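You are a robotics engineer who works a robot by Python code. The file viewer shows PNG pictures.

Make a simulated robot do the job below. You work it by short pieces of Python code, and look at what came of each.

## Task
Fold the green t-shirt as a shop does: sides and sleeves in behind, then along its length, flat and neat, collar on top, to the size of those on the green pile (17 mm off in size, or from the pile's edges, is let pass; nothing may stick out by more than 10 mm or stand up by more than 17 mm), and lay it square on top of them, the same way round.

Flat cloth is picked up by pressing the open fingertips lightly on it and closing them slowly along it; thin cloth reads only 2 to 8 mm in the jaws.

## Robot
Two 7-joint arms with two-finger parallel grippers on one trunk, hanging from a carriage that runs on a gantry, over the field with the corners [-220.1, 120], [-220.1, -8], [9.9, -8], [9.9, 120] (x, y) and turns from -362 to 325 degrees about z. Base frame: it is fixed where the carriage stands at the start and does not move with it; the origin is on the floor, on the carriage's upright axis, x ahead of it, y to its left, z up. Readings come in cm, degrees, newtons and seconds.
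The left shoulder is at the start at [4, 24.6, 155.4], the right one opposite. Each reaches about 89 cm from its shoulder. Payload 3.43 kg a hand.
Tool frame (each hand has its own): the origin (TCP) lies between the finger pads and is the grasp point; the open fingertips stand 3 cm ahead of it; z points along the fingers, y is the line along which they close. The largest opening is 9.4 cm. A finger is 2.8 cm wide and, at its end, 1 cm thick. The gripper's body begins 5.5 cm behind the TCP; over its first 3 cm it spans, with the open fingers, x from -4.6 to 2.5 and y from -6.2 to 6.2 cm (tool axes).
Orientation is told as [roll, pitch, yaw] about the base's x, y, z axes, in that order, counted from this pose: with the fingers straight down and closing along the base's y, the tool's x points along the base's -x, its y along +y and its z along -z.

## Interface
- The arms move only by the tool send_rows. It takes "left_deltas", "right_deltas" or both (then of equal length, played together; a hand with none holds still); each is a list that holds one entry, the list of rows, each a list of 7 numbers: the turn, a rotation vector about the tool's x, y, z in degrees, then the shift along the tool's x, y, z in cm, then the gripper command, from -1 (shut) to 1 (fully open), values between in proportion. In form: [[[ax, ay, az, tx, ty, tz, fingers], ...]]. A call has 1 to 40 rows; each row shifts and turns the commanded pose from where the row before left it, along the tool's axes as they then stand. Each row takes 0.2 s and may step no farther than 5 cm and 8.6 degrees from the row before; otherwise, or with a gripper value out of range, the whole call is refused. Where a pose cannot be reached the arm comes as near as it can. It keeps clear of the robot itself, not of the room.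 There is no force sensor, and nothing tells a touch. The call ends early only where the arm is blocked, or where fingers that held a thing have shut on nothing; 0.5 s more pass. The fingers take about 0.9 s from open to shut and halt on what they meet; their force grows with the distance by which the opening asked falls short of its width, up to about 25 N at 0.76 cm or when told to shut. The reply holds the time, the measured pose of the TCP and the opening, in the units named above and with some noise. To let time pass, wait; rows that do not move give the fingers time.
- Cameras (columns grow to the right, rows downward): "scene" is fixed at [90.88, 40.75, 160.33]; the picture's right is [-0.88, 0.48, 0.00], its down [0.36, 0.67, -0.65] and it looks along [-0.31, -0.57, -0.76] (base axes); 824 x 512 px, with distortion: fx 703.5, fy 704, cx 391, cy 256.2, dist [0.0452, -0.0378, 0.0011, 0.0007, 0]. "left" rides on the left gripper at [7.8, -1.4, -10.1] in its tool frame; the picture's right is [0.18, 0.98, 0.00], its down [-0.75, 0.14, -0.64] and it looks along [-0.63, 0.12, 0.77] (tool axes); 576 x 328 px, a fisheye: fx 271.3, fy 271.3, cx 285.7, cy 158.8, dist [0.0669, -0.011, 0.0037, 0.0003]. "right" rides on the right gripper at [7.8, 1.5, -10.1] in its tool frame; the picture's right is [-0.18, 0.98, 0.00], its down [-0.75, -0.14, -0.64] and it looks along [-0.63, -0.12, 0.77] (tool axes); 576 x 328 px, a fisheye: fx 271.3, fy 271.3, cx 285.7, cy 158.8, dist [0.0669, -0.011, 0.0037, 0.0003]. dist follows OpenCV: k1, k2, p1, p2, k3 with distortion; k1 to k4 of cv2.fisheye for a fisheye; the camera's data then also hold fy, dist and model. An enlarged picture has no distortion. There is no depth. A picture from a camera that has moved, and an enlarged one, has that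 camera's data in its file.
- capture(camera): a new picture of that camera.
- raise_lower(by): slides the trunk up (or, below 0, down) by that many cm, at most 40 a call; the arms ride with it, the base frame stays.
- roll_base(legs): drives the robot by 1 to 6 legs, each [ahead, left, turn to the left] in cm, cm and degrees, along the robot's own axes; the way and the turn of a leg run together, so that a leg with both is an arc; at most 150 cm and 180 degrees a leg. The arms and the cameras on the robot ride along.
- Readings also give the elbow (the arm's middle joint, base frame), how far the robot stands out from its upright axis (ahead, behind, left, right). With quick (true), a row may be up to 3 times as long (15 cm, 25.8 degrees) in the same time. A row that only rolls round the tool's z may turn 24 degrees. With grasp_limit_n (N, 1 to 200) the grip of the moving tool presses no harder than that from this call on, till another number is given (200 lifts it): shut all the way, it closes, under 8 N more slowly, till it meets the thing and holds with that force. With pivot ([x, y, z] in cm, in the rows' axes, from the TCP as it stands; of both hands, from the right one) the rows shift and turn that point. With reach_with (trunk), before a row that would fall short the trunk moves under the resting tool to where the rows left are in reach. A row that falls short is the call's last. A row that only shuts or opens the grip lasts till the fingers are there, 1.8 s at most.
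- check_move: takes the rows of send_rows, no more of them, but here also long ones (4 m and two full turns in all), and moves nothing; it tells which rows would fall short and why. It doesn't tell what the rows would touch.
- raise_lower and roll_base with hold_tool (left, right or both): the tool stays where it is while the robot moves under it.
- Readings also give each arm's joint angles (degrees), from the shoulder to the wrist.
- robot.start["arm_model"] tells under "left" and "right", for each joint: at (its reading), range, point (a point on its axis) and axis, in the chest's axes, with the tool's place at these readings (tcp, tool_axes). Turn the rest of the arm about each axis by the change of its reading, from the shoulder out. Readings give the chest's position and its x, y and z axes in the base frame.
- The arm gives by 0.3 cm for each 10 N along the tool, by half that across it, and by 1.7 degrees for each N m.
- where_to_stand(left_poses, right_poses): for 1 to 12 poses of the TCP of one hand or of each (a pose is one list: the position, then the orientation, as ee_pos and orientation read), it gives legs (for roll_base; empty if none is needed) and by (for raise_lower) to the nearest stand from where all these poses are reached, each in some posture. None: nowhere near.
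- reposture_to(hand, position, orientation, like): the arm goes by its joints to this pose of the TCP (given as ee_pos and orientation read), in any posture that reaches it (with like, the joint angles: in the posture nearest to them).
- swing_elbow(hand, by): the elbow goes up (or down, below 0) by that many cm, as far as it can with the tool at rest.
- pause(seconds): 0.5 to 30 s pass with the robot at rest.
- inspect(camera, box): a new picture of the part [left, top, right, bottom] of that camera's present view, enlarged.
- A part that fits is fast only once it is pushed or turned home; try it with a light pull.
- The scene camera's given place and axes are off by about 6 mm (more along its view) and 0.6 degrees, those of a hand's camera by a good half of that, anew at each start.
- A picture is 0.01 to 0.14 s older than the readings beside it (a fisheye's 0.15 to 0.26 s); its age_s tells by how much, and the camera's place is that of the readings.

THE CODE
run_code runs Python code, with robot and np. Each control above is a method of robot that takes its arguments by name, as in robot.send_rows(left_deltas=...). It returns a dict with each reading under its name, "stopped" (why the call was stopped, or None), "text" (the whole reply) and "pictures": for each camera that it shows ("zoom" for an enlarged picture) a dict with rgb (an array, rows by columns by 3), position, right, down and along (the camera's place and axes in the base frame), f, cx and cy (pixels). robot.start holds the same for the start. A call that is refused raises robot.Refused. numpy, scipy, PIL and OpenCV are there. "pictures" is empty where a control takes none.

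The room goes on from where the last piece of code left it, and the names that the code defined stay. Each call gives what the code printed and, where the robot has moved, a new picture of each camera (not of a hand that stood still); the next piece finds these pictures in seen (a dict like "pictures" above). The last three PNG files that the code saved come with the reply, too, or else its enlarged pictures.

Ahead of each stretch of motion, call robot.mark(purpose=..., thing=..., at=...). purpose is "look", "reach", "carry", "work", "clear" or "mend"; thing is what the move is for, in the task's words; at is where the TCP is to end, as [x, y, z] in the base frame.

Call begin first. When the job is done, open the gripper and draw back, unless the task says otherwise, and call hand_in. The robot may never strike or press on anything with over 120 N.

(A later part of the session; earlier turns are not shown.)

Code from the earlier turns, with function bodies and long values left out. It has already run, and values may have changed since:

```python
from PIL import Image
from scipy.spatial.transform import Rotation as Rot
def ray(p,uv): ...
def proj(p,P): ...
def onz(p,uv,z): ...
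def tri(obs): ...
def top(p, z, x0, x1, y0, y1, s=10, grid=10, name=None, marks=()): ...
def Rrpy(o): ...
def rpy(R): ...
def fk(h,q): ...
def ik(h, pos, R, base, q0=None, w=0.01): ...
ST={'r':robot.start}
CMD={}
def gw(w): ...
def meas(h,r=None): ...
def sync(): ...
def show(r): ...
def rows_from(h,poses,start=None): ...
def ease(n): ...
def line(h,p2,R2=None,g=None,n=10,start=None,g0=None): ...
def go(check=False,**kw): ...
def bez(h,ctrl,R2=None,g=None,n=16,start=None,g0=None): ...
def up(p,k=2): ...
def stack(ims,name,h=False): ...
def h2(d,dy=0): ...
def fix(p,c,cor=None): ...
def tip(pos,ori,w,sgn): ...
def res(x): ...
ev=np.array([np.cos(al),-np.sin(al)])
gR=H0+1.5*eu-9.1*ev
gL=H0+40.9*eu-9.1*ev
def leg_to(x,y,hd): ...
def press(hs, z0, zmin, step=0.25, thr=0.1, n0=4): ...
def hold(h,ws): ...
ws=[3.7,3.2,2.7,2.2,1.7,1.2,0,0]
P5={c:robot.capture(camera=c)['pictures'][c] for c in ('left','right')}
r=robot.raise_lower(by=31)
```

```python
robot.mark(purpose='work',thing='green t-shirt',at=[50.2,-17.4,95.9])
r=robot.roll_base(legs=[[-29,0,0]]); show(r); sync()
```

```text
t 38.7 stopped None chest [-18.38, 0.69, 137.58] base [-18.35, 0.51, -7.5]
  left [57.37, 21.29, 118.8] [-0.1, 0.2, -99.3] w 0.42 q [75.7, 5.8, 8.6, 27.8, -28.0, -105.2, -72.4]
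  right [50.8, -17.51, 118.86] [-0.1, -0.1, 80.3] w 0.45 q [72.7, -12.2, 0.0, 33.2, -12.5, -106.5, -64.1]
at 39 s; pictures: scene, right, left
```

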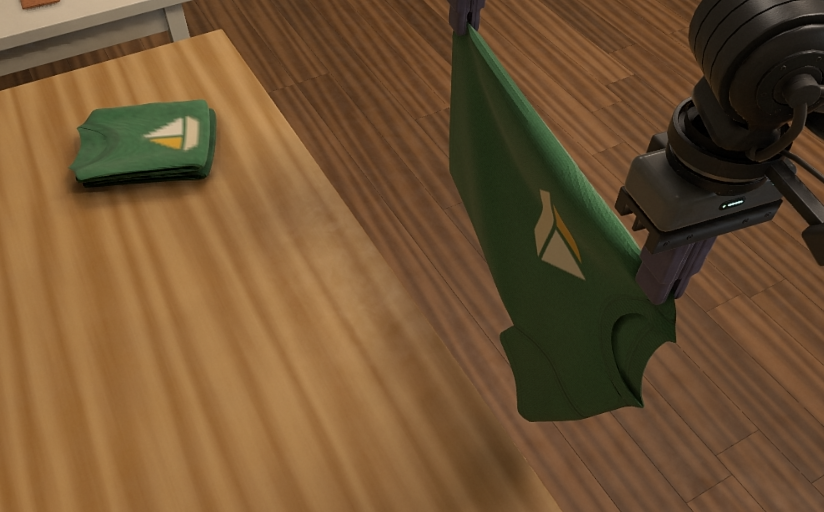

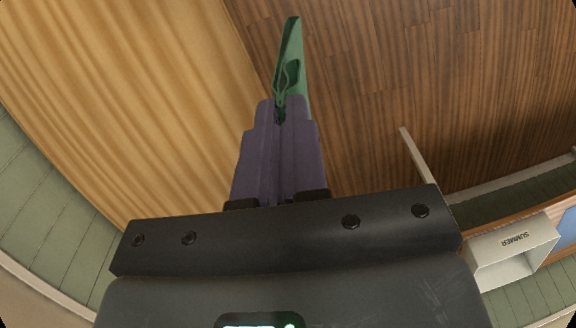

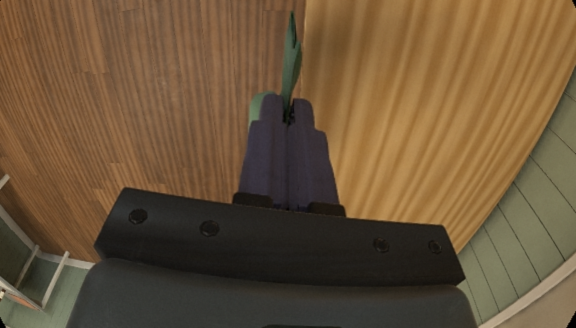

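```python
robot.mark(purpose='work',thing='green t-shirt',at=[78.5,-26.0,95.9])
r=robot.raise_lower(by=-23); show(r)
r=robot.roll_base(legs=[leg_to(10.3,-7.5,-7.5)]); show(r); sync()
```

```text
t 43.2 stopped None chest [-18.4, 0.7, 114.57] base [-18.39, 0.52, -7.5]
  left [57.35, 21.28, 95.89] [0.0, 0.2, -99.4] w 0.42 q [75.7, 5.8, 8.7, 27.9, -28.2, -105.3, -72.3]
  right [50.82, -17.48, 95.93] [-0.1, -0.1, 80.4] w 0.45 q [72.9, -12.3, 0.0, 33.0, -12.4, -106.4, -64.2]
t 45.8 stopped None chest [9.9, -7.54, 114.57] base [9.71, -7.5, -7.9]
  left [85.81, 12.57, 95.91] [0.0, 0.2, -99.7] w 0.42 q [75.7, 5.8, 8.6, 27.7, -28.1, -105.2, -72.3]
  right [79.02, -26.16, 95.98] [-0.2, -0.1, 80.0] w 0.45 q [72.9, -12.3, 0.0, 33.0, -12.4, -106.4, -64.2]
at 46 s; pictures: scene, right, left
```

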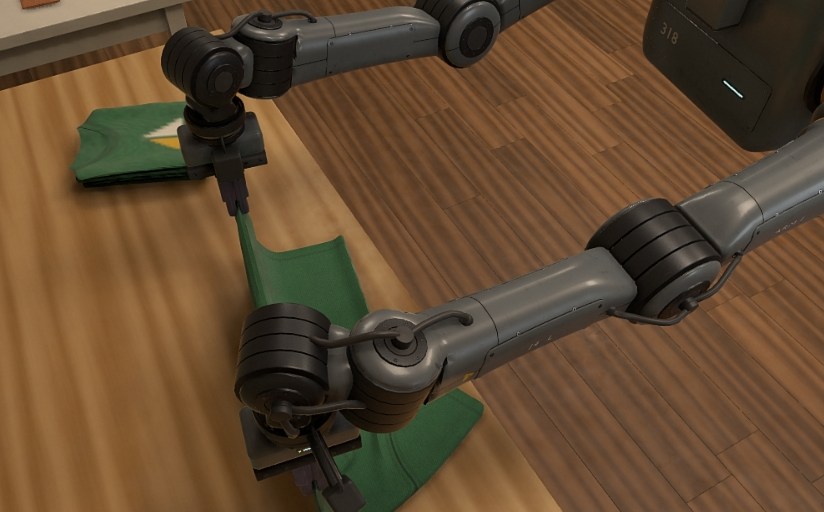

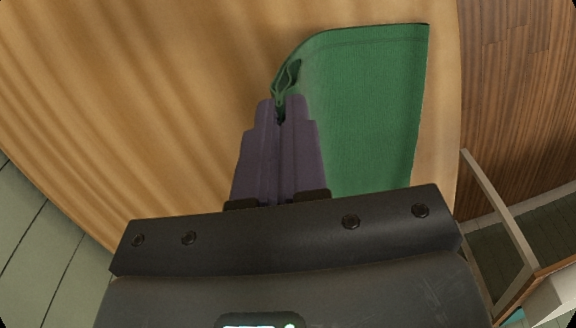

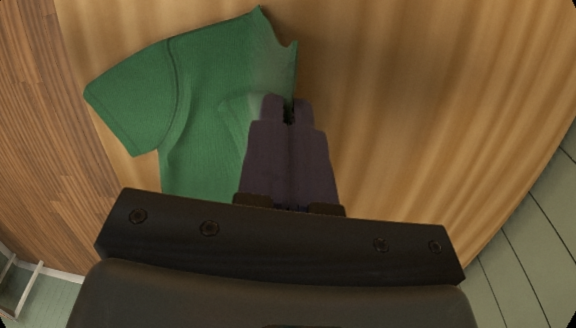

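```python
def F(c,P=None): return fix((P or seen)[c],c)
stack([top(F('left'),80.4,55,100,-10,22,16,5),top(F('right'),80.4,55,100,-35,-10,16,5),top(F('scene'),80.4,55,100,-35,15,16,5)],'c.png',True)
def tipof(h,pose=None):
    p,R=(pose or CMD[h])[:2]; return p+3*R[:,2]
def tipline(h,ctrl,R2=None,g=None,n=10,start=None,g0=None):
    # like bez, but the fingertips follow the path
    p,R=(start or CMD[h])[:2]
    return [(q-3*Rq[:,2],Rq,gg) for q,Rq,gg in bez(h,ctrl,R2,g,n,start=(p+3*R[:,2],R),g0=g0)]
tL,tR=tipof('left'),tipof('right'); e2=(tL-tR)[:2]; print(np.linalg.norm(e2)); e2/=np.linalg.norm(e2); e1=np.array([e2[1],-e2[0]]); print(e1)
def tilt(R,axis,deg): return Rot.from_rotvec(np.r_[axis,0][:3]*np.radians(deg)).as_matrix()@R
for t in (28,32,35):
    PL={h:tipline(h,[[*(tp[:2]+10*e1),82.4]],tilt(CMD[h][1],e2,-t),n=12) for h,tp in (('left',tL),('right',tR))}
    print(t);go(check=True,**PL)
```

```text
39.32594187980459
[ 0.98502369 -0.17241907]
28
every row is in reach
32
every row is in reach
35
every row is in reach
at 46 s; pictures: scene, c.png
```

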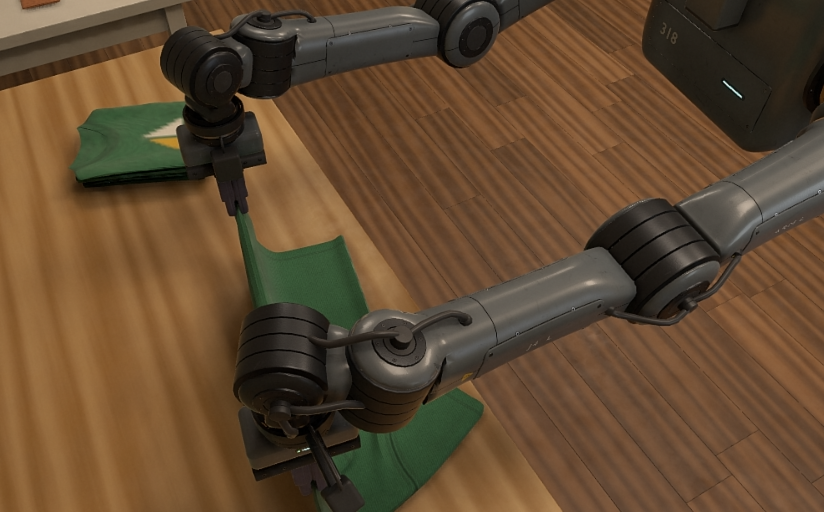

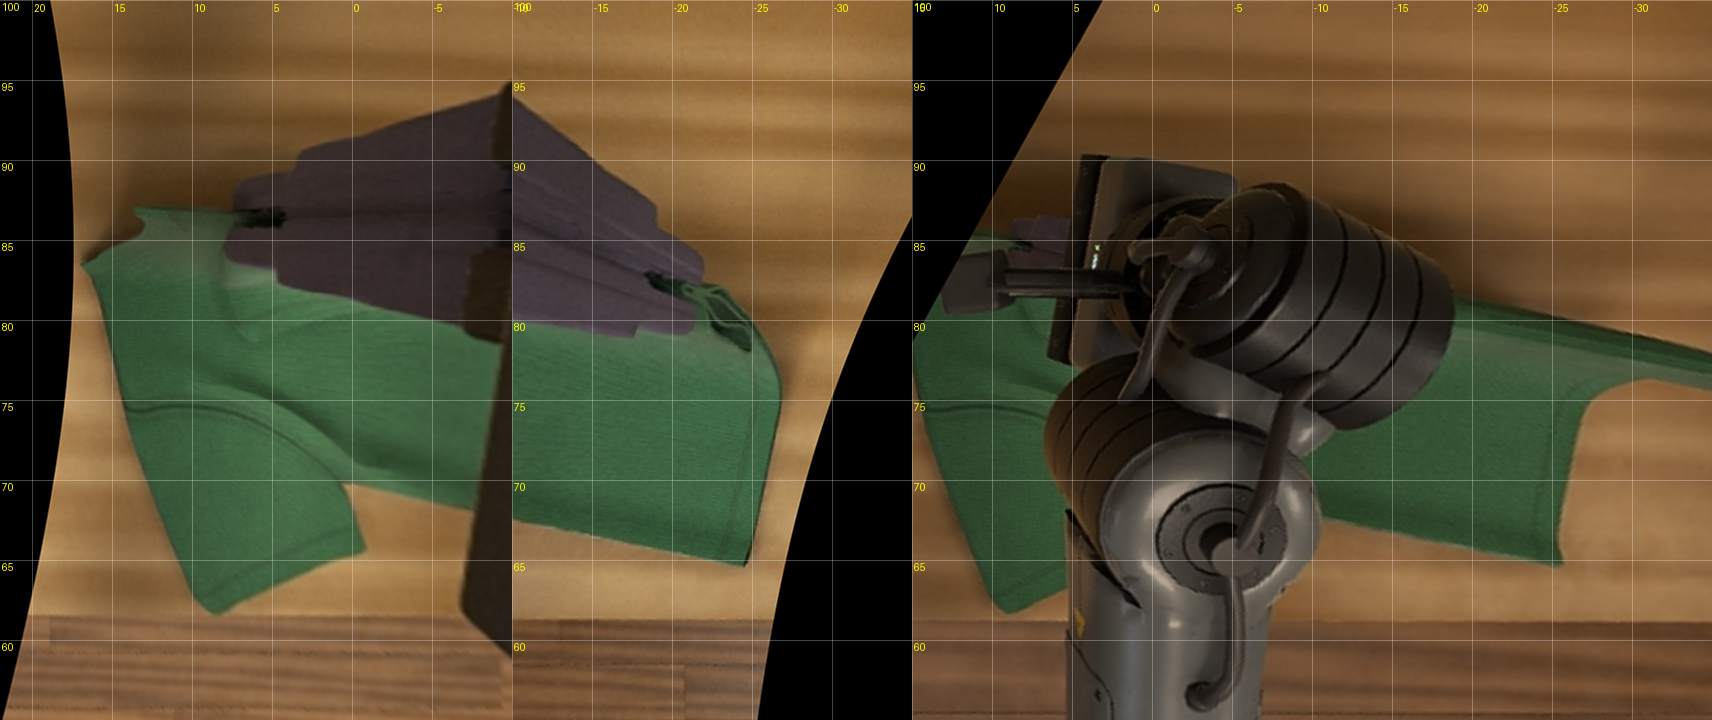

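```python
PL={h:tipline(h,[[*(tp[:2]+10*e1),82.3]],tilt(CMD[h][1],e2,-28),n=14) for h,tp in (('left',tL),('right',tR))}
robot.mark(purpose='work',thing='green t-shirt',at=[float(v) for v in PL['right'][-1][0]])
r=go(**PL)
```

```text
t 49.7 stopped None chest [9.83, -7.52, 114.57] base [9.75, -7.52, -7.9]
  left [94.12, 11.11, 84.9] [27.9, 0.0, -99.7] w 0.42 q [67.7, 7.6, -3.5, 22.7, -18.7, -61.2, -77.3]
  right [87.38, -27.64, 84.88] [-28.1, -0.4, 80.0] w 0.42 q [66.6, -8.5, -16.8, 25.1, -7.6, -64.2, -62.7]
  err left [-0.15  0.02 -0.05]
  err right [-0.1   0.   -0.06]
at 50 s; pictures: scene, right, left
```

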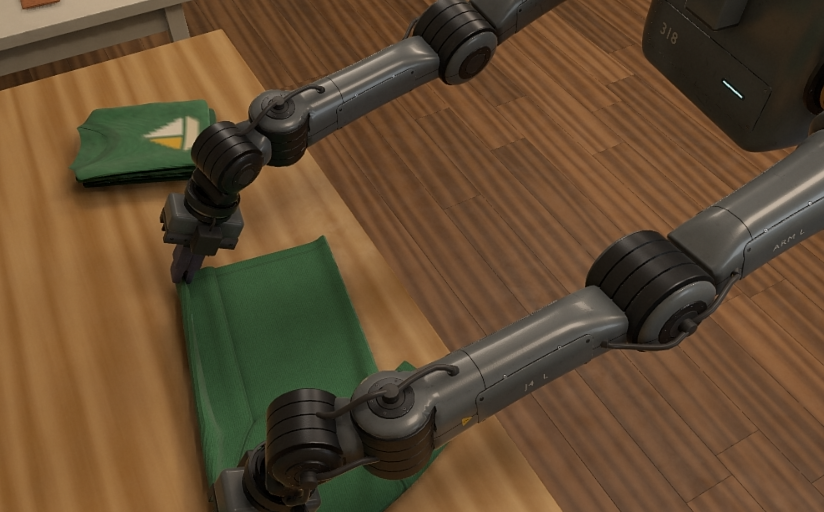

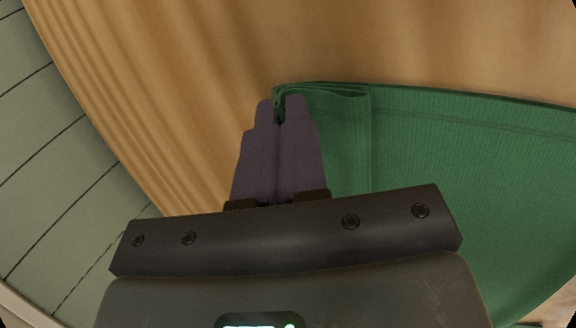

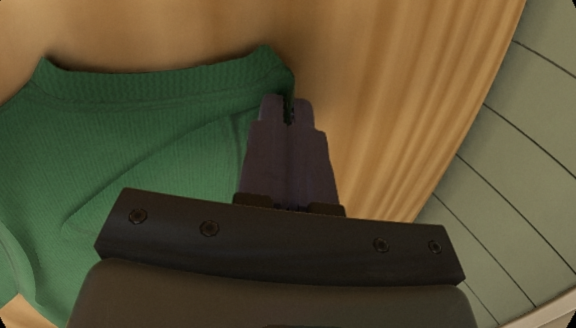

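```python
robot.mark(purpose='clear',thing='green t-shirt',at=[87.4,-27.6,104.0])
PL={}
for h in ('left','right'):
    p,R=CMD[h]
    PL[h]=[(p+[0.1,0,0.1],R,gw(1.6)),(p+[0.3,0,0.3],R,gw(2.4)),(p+[0.4,0,0.6],R,gw(3.2)),(p+[0.5,0,1.0],R,gw(3.2)),(p+[0.6,0,1.8],R,gw(3.2)),(p+[0.6,0,3],R,gw(3.2))]
r=go(**PL)
r=robot.raise_lower(by=17); show(r); sync()
```

```text
t 51.4 stopped None chest [9.86, -7.52, 114.56] base [9.75, -7.51, -7.9]
  left [94.78, 11.09, 87.89] [28.0, 0.0, -99.8] w 3.21 q [71.2, 7.5, -3.2, 20.8, -18.9, -62.8, -77.7]
  right [88.05, -27.65, 87.91] [-28.1, -0.4, 80.0] w 3.18 q [70.1, -9.0, -15.8, 23.2, -8.2, -65.8, -62.8]
  err left [-0.09  0.   -0.06]
  err right [-0.03 -0.01 -0.03]
t 54.0 stopped None chest [9.82, -7.53, 131.55] base [9.75, -7.52, -7.9]
  left [94.75, 11.1, 104.81] [27.9, 0.0, -99.8] w 3.21 q [70.9, 7.3, -2.3, 21.3, -17.5, -63.3, -79.2]
  right [87.96, -27.65, 104.83] [-28.1, -0.4, 80.1] w 3.18 q [69.6, -9.1, -15.4, 24.0, -7.3, -66.2, -63.9]
at 54 s; pictures: scene, right, left
```

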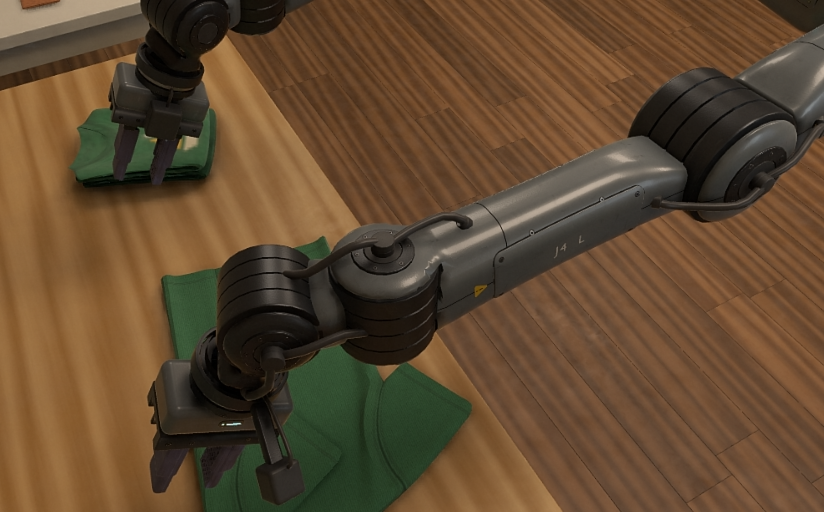

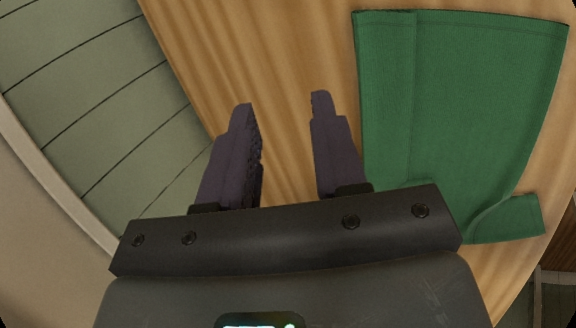

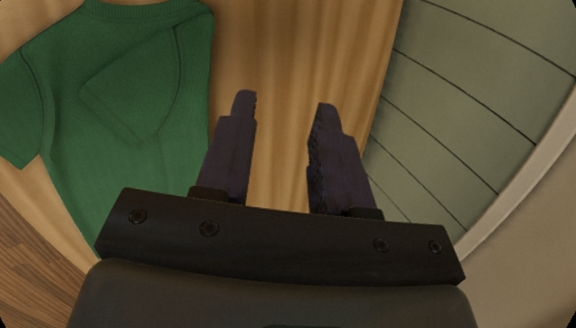

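```python
P6=dict(seen)
def enh(I,g=0.6):
    a=np.asarray(I).astype(float)/255; return Image.fromarray((255*a**g).astype(np.uint8))
enh(top(F('left'),80.6,58,102,-35,20,22,5)).save('a.png');enh(top(F('right'),80.6,58,102,-35,20,22,5)).save('b.png');enh(top(F('scene'),80.6,58,102,-35,20,22,5)).save('c.png')
```

```text
at 54 s; pictures: a.png, b.png, c.png
```

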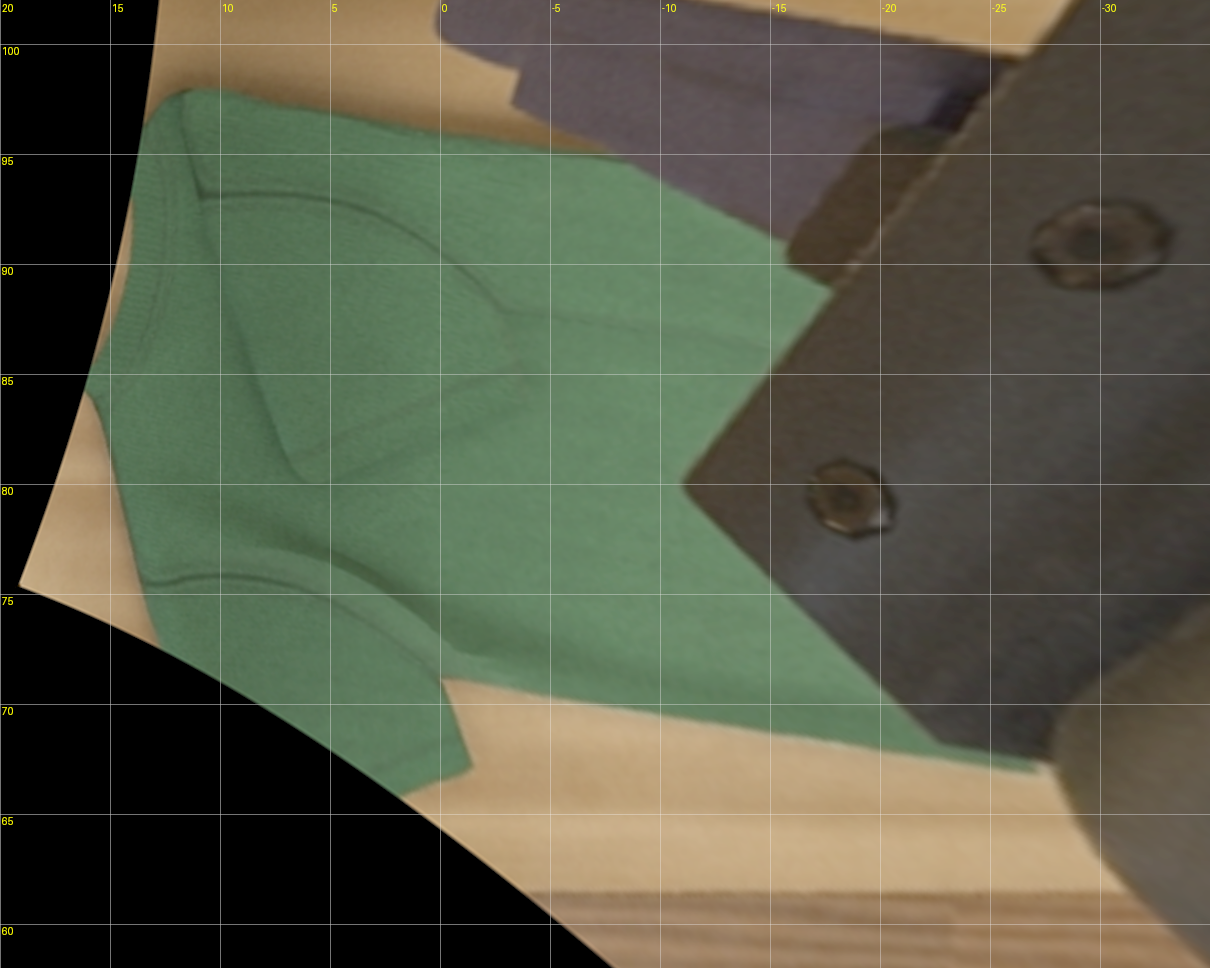

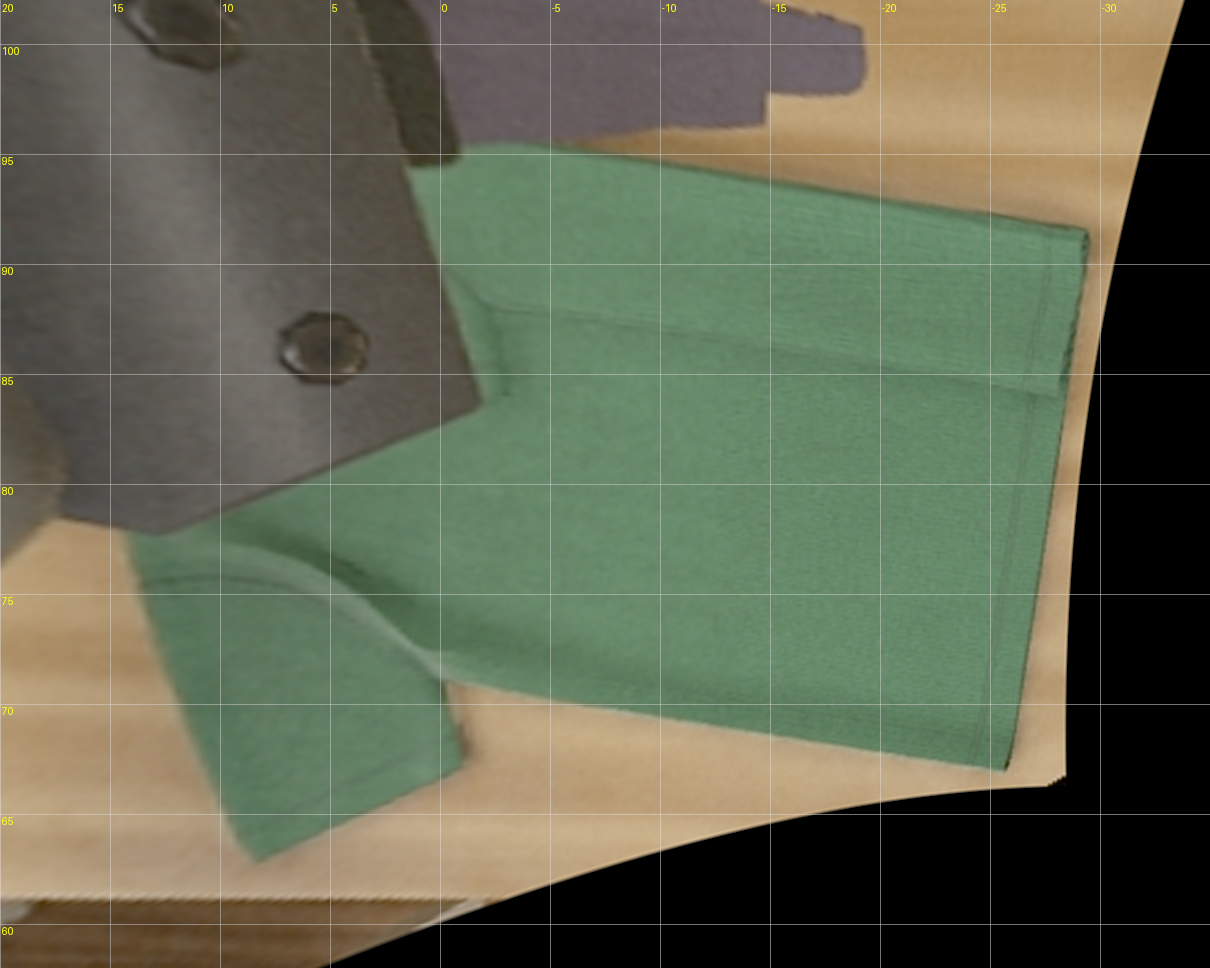

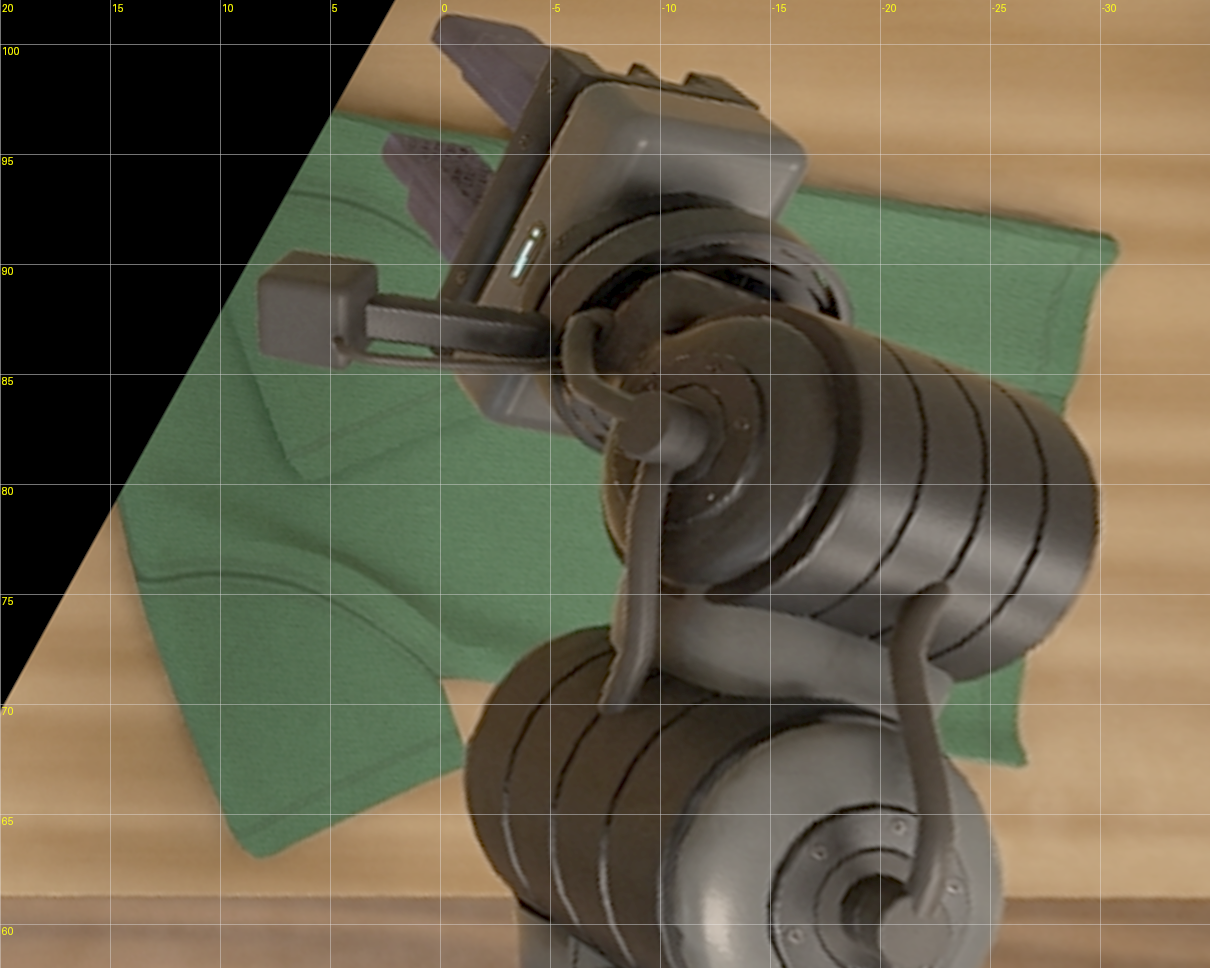

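```python
r=robot.inspect(camera='right',box=[335,0,435,60]); z1=r['pictures']['zoom'];enh(Image.fromarray(z1['rgb'])).save('a.png')
r=robot.inspect(camera='scene',box=[150,250,250,330]); z2=r['pictures']['zoom'];enh(Image.fromarray(z2['rgb'])).save('b.png')
b=(9.82,-7.53,-7.9,131.55)
for nm,h,p,yw in (('Lg','left',[66,7.5,83.2],-99),('Rg','right',[69.5,-24.6,83.2],81),('Ld','left',[50,7,85],-90),('Rd','right',[59,-24.6,85],90),('Lt','left',[64,7,97],-90),('Le','left',[78,7,85],-90),('Re','right',[69,-24.6,85],90)):
    print(nm,ik(h,p,Rrpy([0,0,yw]),b,q0=[30,10,0,70,0,-100,0]))
```

```text
Lg (array([ 21.,  -3.,   9.,  76., -44., -99., -55.]), 0.0, 0.0)
Rg (array([ 41.,  -7., -12.,  43., -30., -85., -46.]), 0.0, 0.0)
Ld (array([  -7.,   -8.,    4.,  112.,  -28., -106.,  -59.]), 0.0, 0.0)
Rd (array([  18.,  -10.,   -4.,   80.,  -40., -102.,  -52.]), 0.0, 0.0)
Lt (array([  19.,   -1.,   -3.,   99.,   -0., -114.,  -79.]), 1.81, 3.4)
Le (array([ 47.,   3.,  -1.,  37., -30., -83., -53.]), 0.0, 0.0)
Re (array([ 40.,  -7.,  -9.,  48., -37., -88., -50.]), 0.0, 0.0)
at 54 s; pictures: a.png, b.png
```

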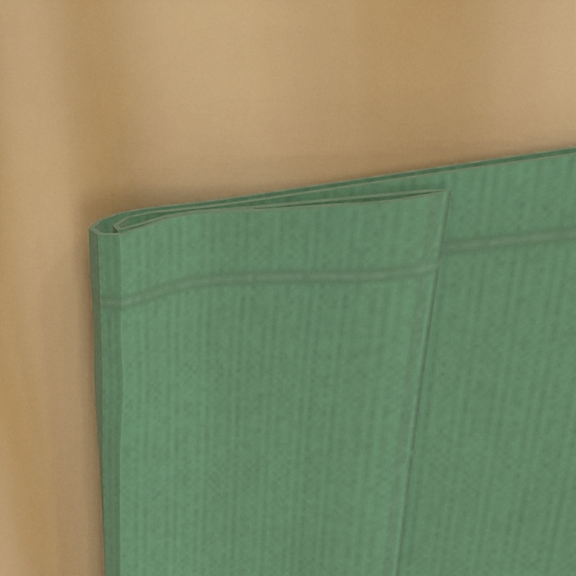

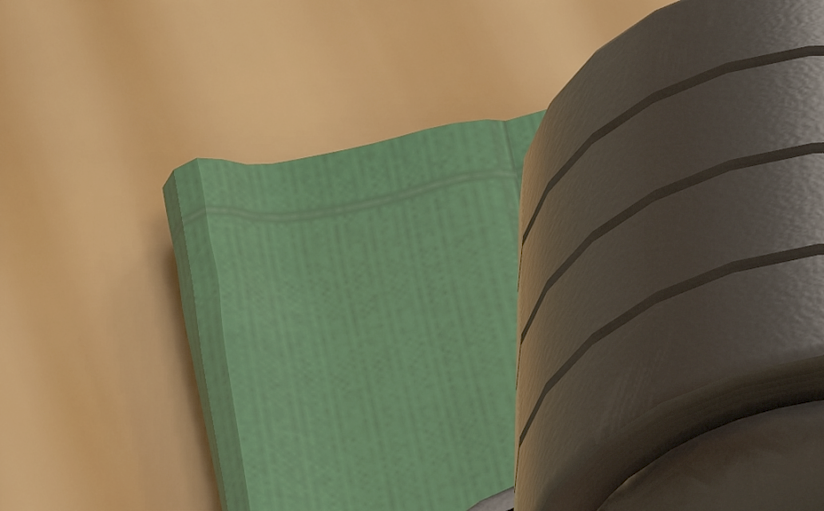

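```python
def base_now():
    r=ST['r']; a=r['chest axes']; c=r['chest position']; return (c[0],c[1],r['robot x, y, heading'][2],c[2])
def emu(pose,B):
    b=base_now(); Rz=Rot.from_euler('z',b[2]-B[2],degrees=True).as_matrix()
    return (Rz@(np.array(pose[0])-[B[0],B[1],B[3]])+[b[0],b[1],b[3]],Rz@pose[1])
def tp(tip,R): return (np.array(tip,float)-3*R[:,2],R)
def test(B,Ls,Rs,n=6):
    kw={}
    for h,ps in (('left',Ls),('right',Rs)):
        o=[];st=CMD[h]
        for p in ps:
            q=emu(p,B); o+=line(h,q[0],q[1],n=n,start=st); st=q
        kw[h]=o
    a={h+'_deltas':[rows_from(h,kw[h])] for h in kw}
    return robot.check_move(**a)['text']
Y=np.array([0,1.]);X=np.array([1.,0])
for B in ((9.9,-2,-30,122),(9.9,8,-38,115),(9.9,-8,-20,122)):
  for yl,tl_,tr_ in ((0,0,0),(0,0,25),(0,10,35)):
    Lp=tp([80.5,-25,80.3],tilt(Rrpy([0,0,yl]),Y,-tl_));Rp=tp([66.7,-25,80.3],tilt(Rrpy([0,0,0]),Y,-tr_))
    print(B,yl,tl_,tr_,test(B,[Lp],[Rp],10))
```

```text
(9.9, -2, -30, 122) 0 0 0 left hand would fall short: row 6, 7, 8, 9, 10 (row 6: the arm is stretched; short by 1.3 cm and 8.0 degrees; the last pose is in reach with the trunk moved by -10.0 cm; with reach_with the robot looks for a place from which the rows are in reach)
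(9.9, -2, -30, 122) 0 0 25 left hand would fall short: row 6, 7, 8, 9, 10 (row 6: the arm is stretched; short by 1.3 cm and 8.0 degrees; the last pose is in reach with the trunk moved by -10.0 cm; with reach_with the robot looks for a place from which the rows are in reach)
(9.9, -2, -30, 122) 0 10 35 every row is in reach
(9.9, 8, -38, 115) 0 0 0 left hand would fall short: row 5, 6, 7, 8, 9, 10 (row 5: the arm is stretched; short by 1.5 cm and 13.0 degrees; no clear posture reaches the last pose from here; it does with the tool turned by [-8.0, -29.0, 0.0] degrees about the base axes; with reach_with the robot looks for a place from which the rows are in reach)
right hand would fall short: row 8, 9, 10 (row 8: joint 2 at its end (1 is at the shoulder); short by 2.3 cm and 6.0 degrees; no clear posture reaches the last pose from here; it does with the tool turned by [15.0, -26.0, 0.0] degrees about the base axes; with reach_with the robot looks for a place from which the rows are in reach)
(9.9, 8, -38, 115) 0 0 25 left hand would fall short: row 5, 6, 7, 8, 9, 10 (row 5: the arm is stretched; short by 1.5 cm and 13.0 degrees; no clear posture reaches the last pose from here; it does with the tool turned by [-8.0, -29.0, 0.0] degrees about the base axes; with reach_with the robot looks for a place from which the rows are in reach)
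(9.9, 8, -38, 115) 0 10 35 left hand would fall short: row 8, 9, 10 (row 8: the arm is stretched; short by 0.4 cm and 3.0 degrees; the last pose is in reach with the trunk moved by -5.0 cm; with reach_with the robot looks for a place from which the rows are in reach)
(9.9, -8, -20, 122) 0 0 0 left hand would fall short: row 6, 7, 8, 9, 10 (row 6: the arm is stretched; short by 2.5 cm and 11.0 degrees; the last pose is in reach with the trunk moved by -15.0 cm; with reach_with the robot looks for a place from which the rows are in reach)
(9.9, -8, -20, 122) 0 0 25 left hand would fall short: row 6, 7, 8, 9, 10 (row 6: the arm is stretched; short by 2.5 cm and 11.0 degrees; the last pose is in reach with the trunk moved by -15.0 cm; with reach_with the robot looks for a place from which the rows are in reach)
(9.9, -8, -20, 122) 0 10 35 every row is in reach
at 54 s; pictures: scene
```

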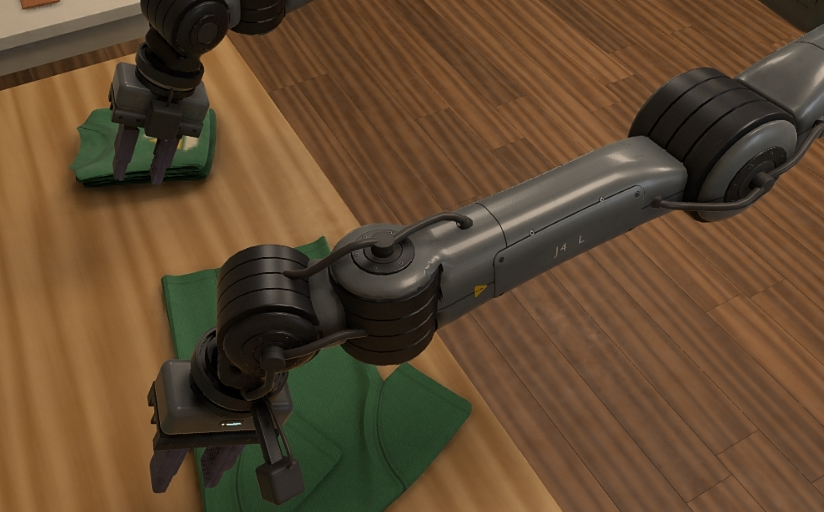

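```python
def frame(A,a):
    a=np.radians(a); U=np.array([np.sin(a),np.cos(a)]); W=-np.array([np.cos(a),-np.sin(a)]); A=np.array(A,float)
    return lambda u,w,z=None:(A+u*U+w*W if z is None else np.r_[A+u*U+w*W,z])
f1=frame([91.5,-29.3],9.05); f2=frame([82.3,-26.7],0)
GU={'left':(32.3,31.7),'right':(1.5,23.0)}
YW={'left':-90,'right':90}
R1={h:Rrpy([0,0,YW[h]-9.05]) for h in YW}; R2={h:Rrpy([0,0,YW[h]]) for h in YW}
PL={h:tipline(h,[f1(*GU[h],96),f1(*GU[h],82.6)],R1[h],gw(2.6),n=16) for h in YW}
seq={}
for h in YW:
    a=tp(f1(*GU[h],80.2),R1[h]); u,w=GU[h]
    d=tipline(h,[f2(u,w-1.8,81.2)],tilt(R2[h],Y,-10),n=6,start=a)
    r_=w-1.8-18.1
    e=tipline(h,[f2(u,w-1.8,81.2+r_*1.2),f2(u,18.1-r_+1.4,82+r_*1.2),f2(u,18.1-r_+1.4,82)],tilt(R2[h],Y,10),n=10,start=d[-1])
    seq[h]=PL[h]+[(a[0],a[1],0)]+d+e
r=go(check=True,**seq)
```

```text
left hand would fall short: row 27, 28 (row 27: joint 6 at its end (1 is at the shoulder); short by 0.7 cm and 0.0 degrees; another posture of the arm reaches the last pose; with reach_with the robot looks for a place from which the rows are in reach)
at 54 s; pictures: scene
```

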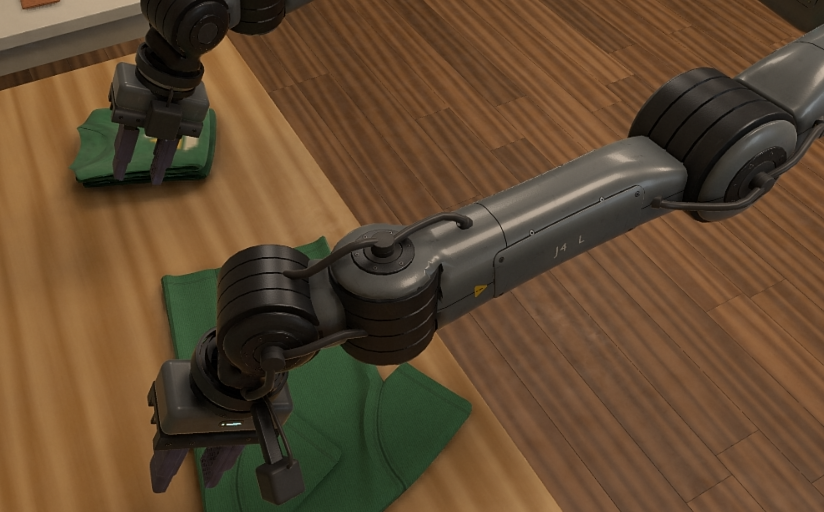

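```python
robot.mark(purpose='reach',thing='green t-shirt',at=[float(v) for v in f1(*GU['right'],83.2)])
r=go(**PL)
stack([enh(top(F('left'),80.5,58,100,-5,20,20,5,marks=[f1(*GU['left'])])),enh(top(F('right'),80.5,58,100,-33,-15,20,5,marks=[f1(*GU['right'])]))],'a.png',True)
```

```text
t 57.6 stopped None chest [9.83, -7.53, 131.55] base [9.75, -7.51, -7.9]
  left [65.32, 7.54, 85.6] [0.3, 0.1, -98.6] w 2.61 q [19.5, -5.2, 10.3, 82.1, -39.5, -103.1, -60.1]
  right [69.08, -24.24, 85.6] [-0.2, 0.4, 80.9] w 2.58 q [37.0, -8.5, -11.1, 53.8, -15.3, -91.6, -59.5]
  err left [ 0.04 -0.04  0.  ]
  err right [ 0.06 -0.04  0.  ]
at 58 s; pictures: scene, right, left, a.png
```

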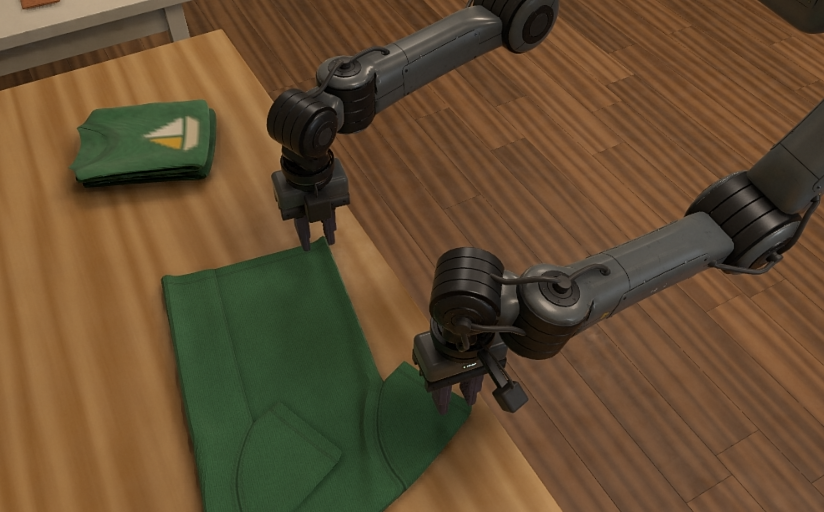

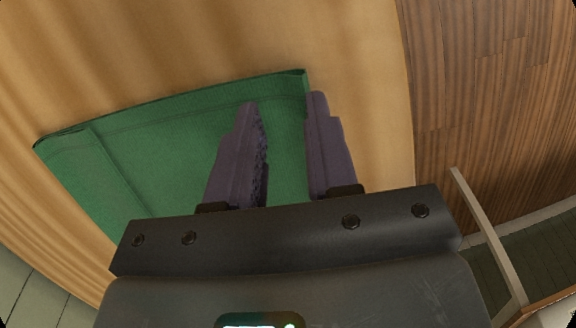

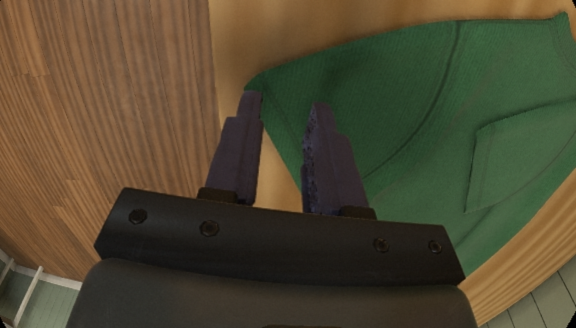

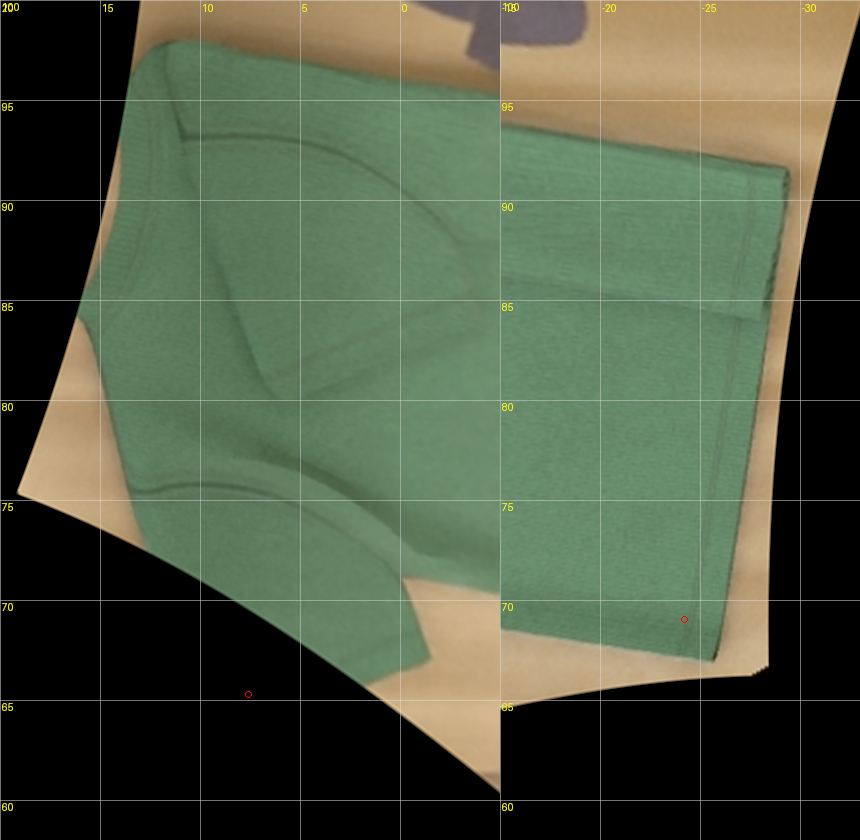

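```python
P7=dict(seen)
def fmarks(f,u,w,g): return [f(u+a,w+b) for a in (-1.1,1.1) for b in (-g/2-1,-g/2,g/2,g/2+1)]
stack([enh(top(F('left'),80.5,58,100,-5,20,22,5,marks=fmarks(f1,*GU['left'],2.6))),enh(top(F('right'),80.5,58,100,-33,-15,22,5,marks=fmarks(f1,*GU['right'],2.6)))],'a.png',True)
r=robot.inspect(camera='right',box=[220,40,350,130]);enh(Image.fromarray(r['pictures']['zoom']['rgb'])).save('b.png')
r=robot.inspect(camera='right',box=[20,90,150,180]);enh(Image.fromarray(r['pictures']['zoom']['rgb'])).save('c.png')
```

```text
at 58 s; pictures: a.png, b.png, c.png
```

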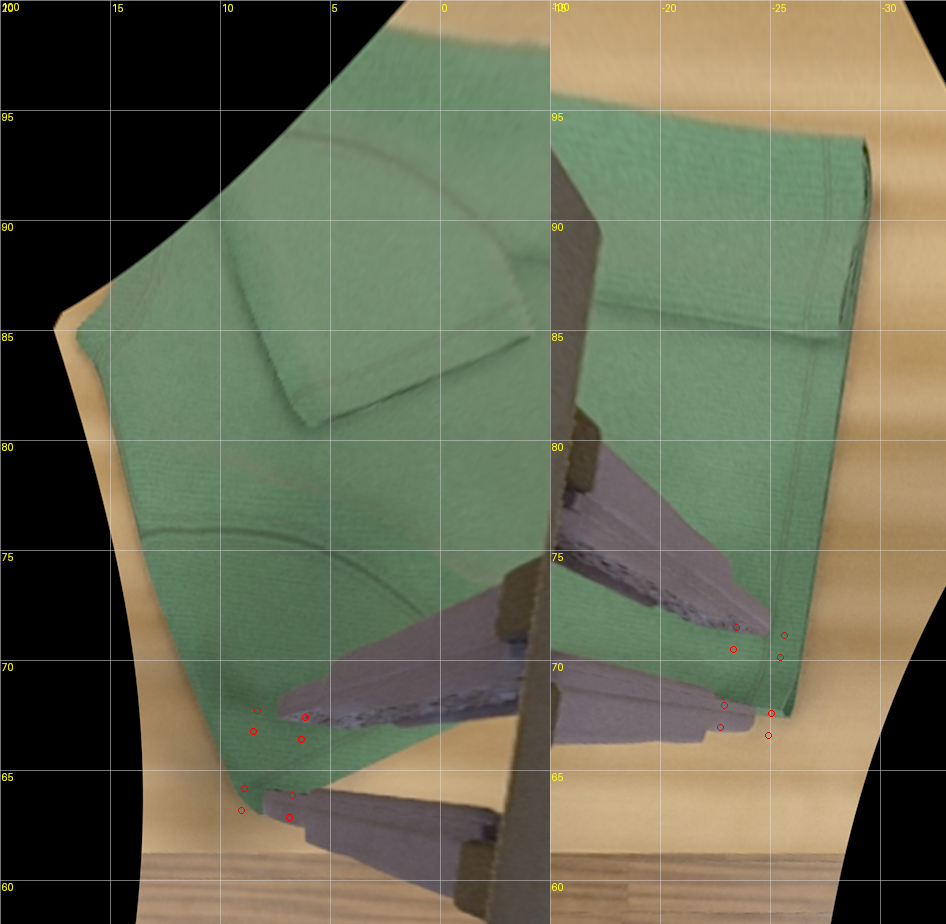

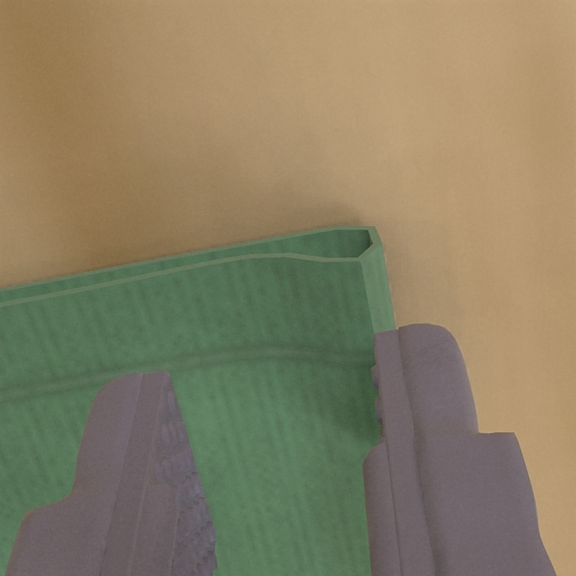

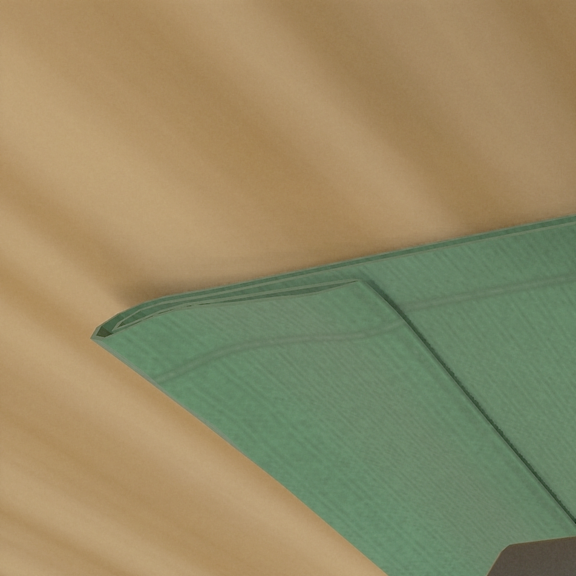

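```python
GU={'left':(32.3,31.5),'right':(1.5,22.7)}
PL={}
for h in YW:
    a=line(h,f1(*GU[h],83.05),R1[h],n=6); p,R,_=a[-1]
    PL[h]=a+[(p,R,gw(w)) for w in (2.6,2.6,2.1,1.65,1.2,0,0)]
r=go(**PL)
robot.mark(purpose='work',thing='green t-shirt',at=[float(v) for v in f1(*GU['right'],84.3)])
r=go(**{h:line(h,f1(*GU[h],84.3),R1[h],n=3) for h in YW})
```

```text
t 65.7 stopped None chest [9.9, -7.52, 131.55] base [9.75, -7.52, -7.9]
  left [65.65, 7.45, 83.27] [0.2, 0.1, -98.9] w 0.3 q [19.6, -2.9, 7.9, 77.9, -39.0, -98.7, -58.9]
  right [69.5, -24.3, 83.28] [-0.2, 0.2, 81.1] w 0.3 q [38.4, -8.2, -11.9, 47.8, -14.8, -86.8, -59.8]
  err left [ 0.18 -0.1   0.22]
  err right [ 0.18 -0.05  0.23]
t 66.6 stopped None chest [9.85, -7.53, 131.55] base [9.75, -7.52, -7.9]
  left [65.52, 7.51, 84.33] [0.1, 0.1, -99.0] w 0.27 q [19.7, -4.0, 9.1, 79.6, -39.3, -100.9, -59.6]
  right [69.4, -24.29, 84.3] [-0.2, 0.2, 81.0] w 0.27 q [38.0, -8.4, -11.4, 50.1, -15.2, -88.8, -59.5]
  err left [ 0.05 -0.04  0.03]
  err right [ 0.08 -0.04  0.  ]
at 67 s; pictures: scene, right, left
```

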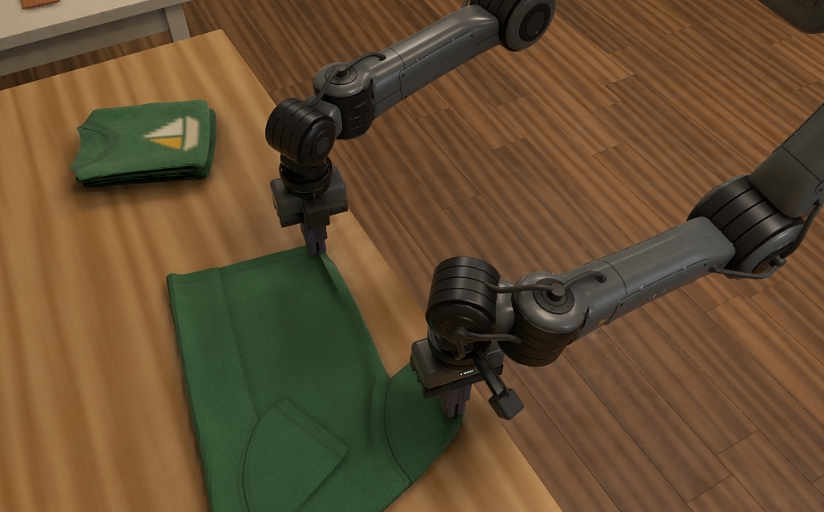

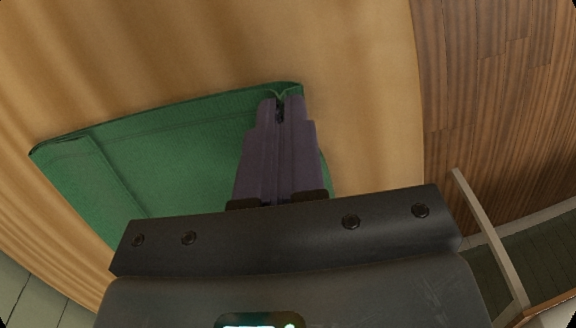

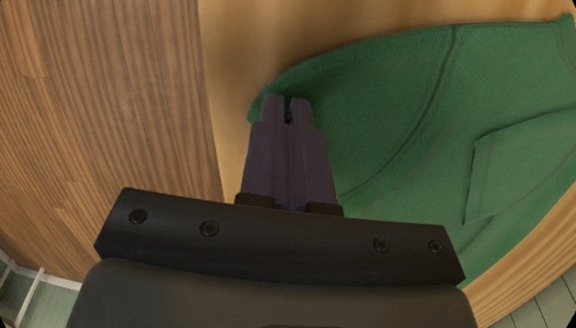

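```python
r=robot.inspect(camera='right',box=[230,55,330,135]);enh(Image.fromarray(r['pictures']['zoom']['rgb'])).save('a.png')
r=robot.inspect(camera='left',box=[230,50,340,135]);enh(Image.fromarray(r['pictures']['zoom']['rgb'])).save('b.png')
r=robot.inspect(camera='scene',box=[280,220,520,450]);enh(Image.fromarray(r['pictures']['zoom']['rgb'])).save('c.png')
```

```text
at 67 s; pictures: a.png, b.png, c.png
```

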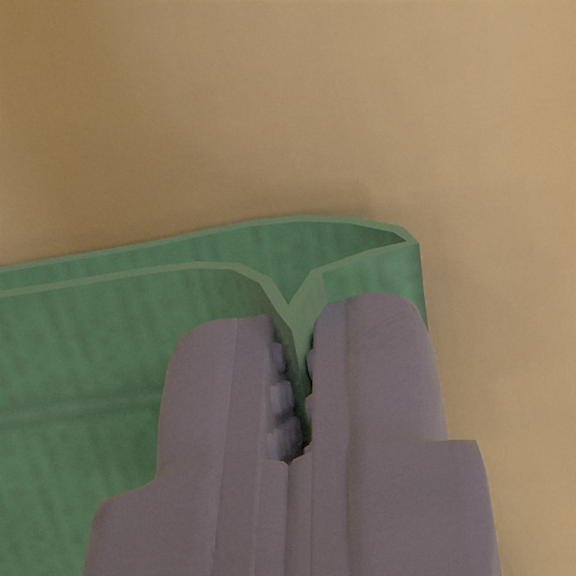

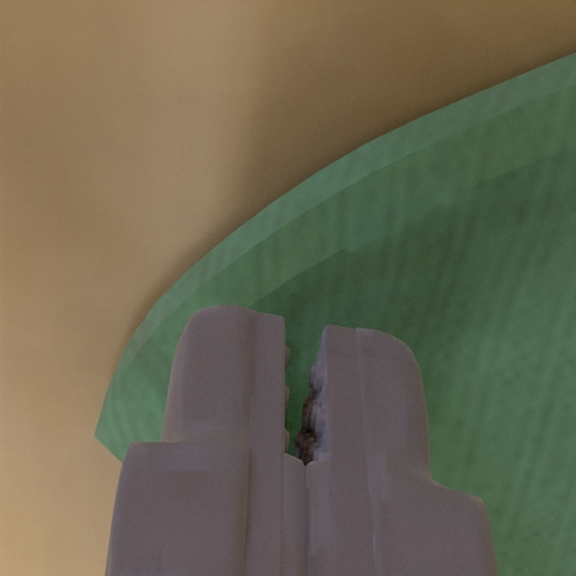

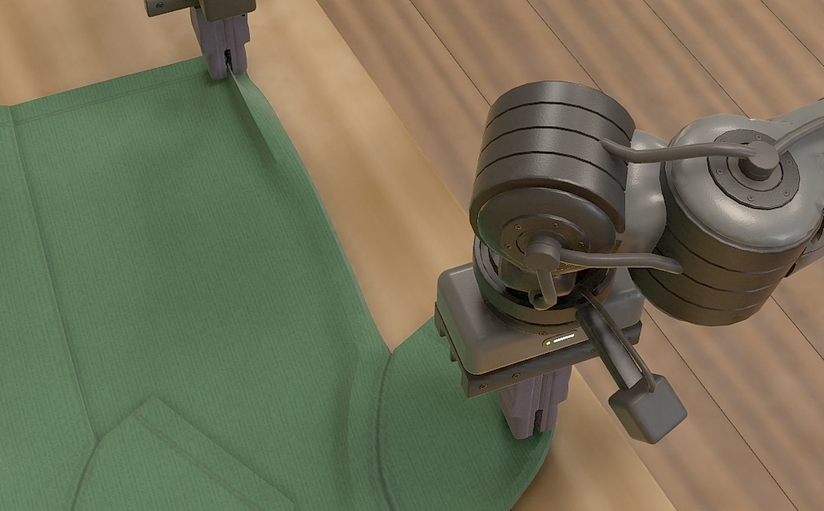

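```python
n=18; s=ease(n); PL={h:[] for h in YW}
C1=f1(22,12); C2=f2(22,12-0.7)
for k in s:
    a=9.05*(1-min(1,k/0.8)); C=C1+(C2-C1)*k; fr=frame(C,a)
    for h in YW:
        R=tilt(Rrpy([0,0,YW[h]-a]),Y,-12*k); t=fr(GU[h][0]-22,GU[h][1]-12,81.3)
        PL[h].append((t-3*R[:,2],R,-1))
print({h:tipof(h,PL[h][-1]).round(1) for h in YW})
robot.mark(purpose='work',thing='green t-shirt',at=[float(v) for v in PL['right'][-1][0]])
r=go(check=True,**PL)
if 'every' in r['text']: r=go(**PL)
```

```text
{'left': array([51.5,  5.6, 81.3]), 'right': array([ 60.3, -25.2,  81.3])}
every row is in reach
t 70.8 stopped None chest [9.83, -7.52, 131.55] base [9.75, -7.51, -7.9]
  left [50.88, 5.5, 84.22] [12.2, -0.1, -89.8] w 0.27 q [-10.0, 1.7, -3.9, 114.0, -38.4, -92.5, -39.4]
  right [59.71, -25.3, 84.27] [-12.0, 0.4, 90.1] w 0.27 q [12.8, -1.1, -14.6, 88.5, -23.4, -89.2, -59.9]
  err left [ 0.   -0.1  -0.01]
  err right [ 0.03 -0.1   0.04]
at 71 s; pictures: scene, right, left
```

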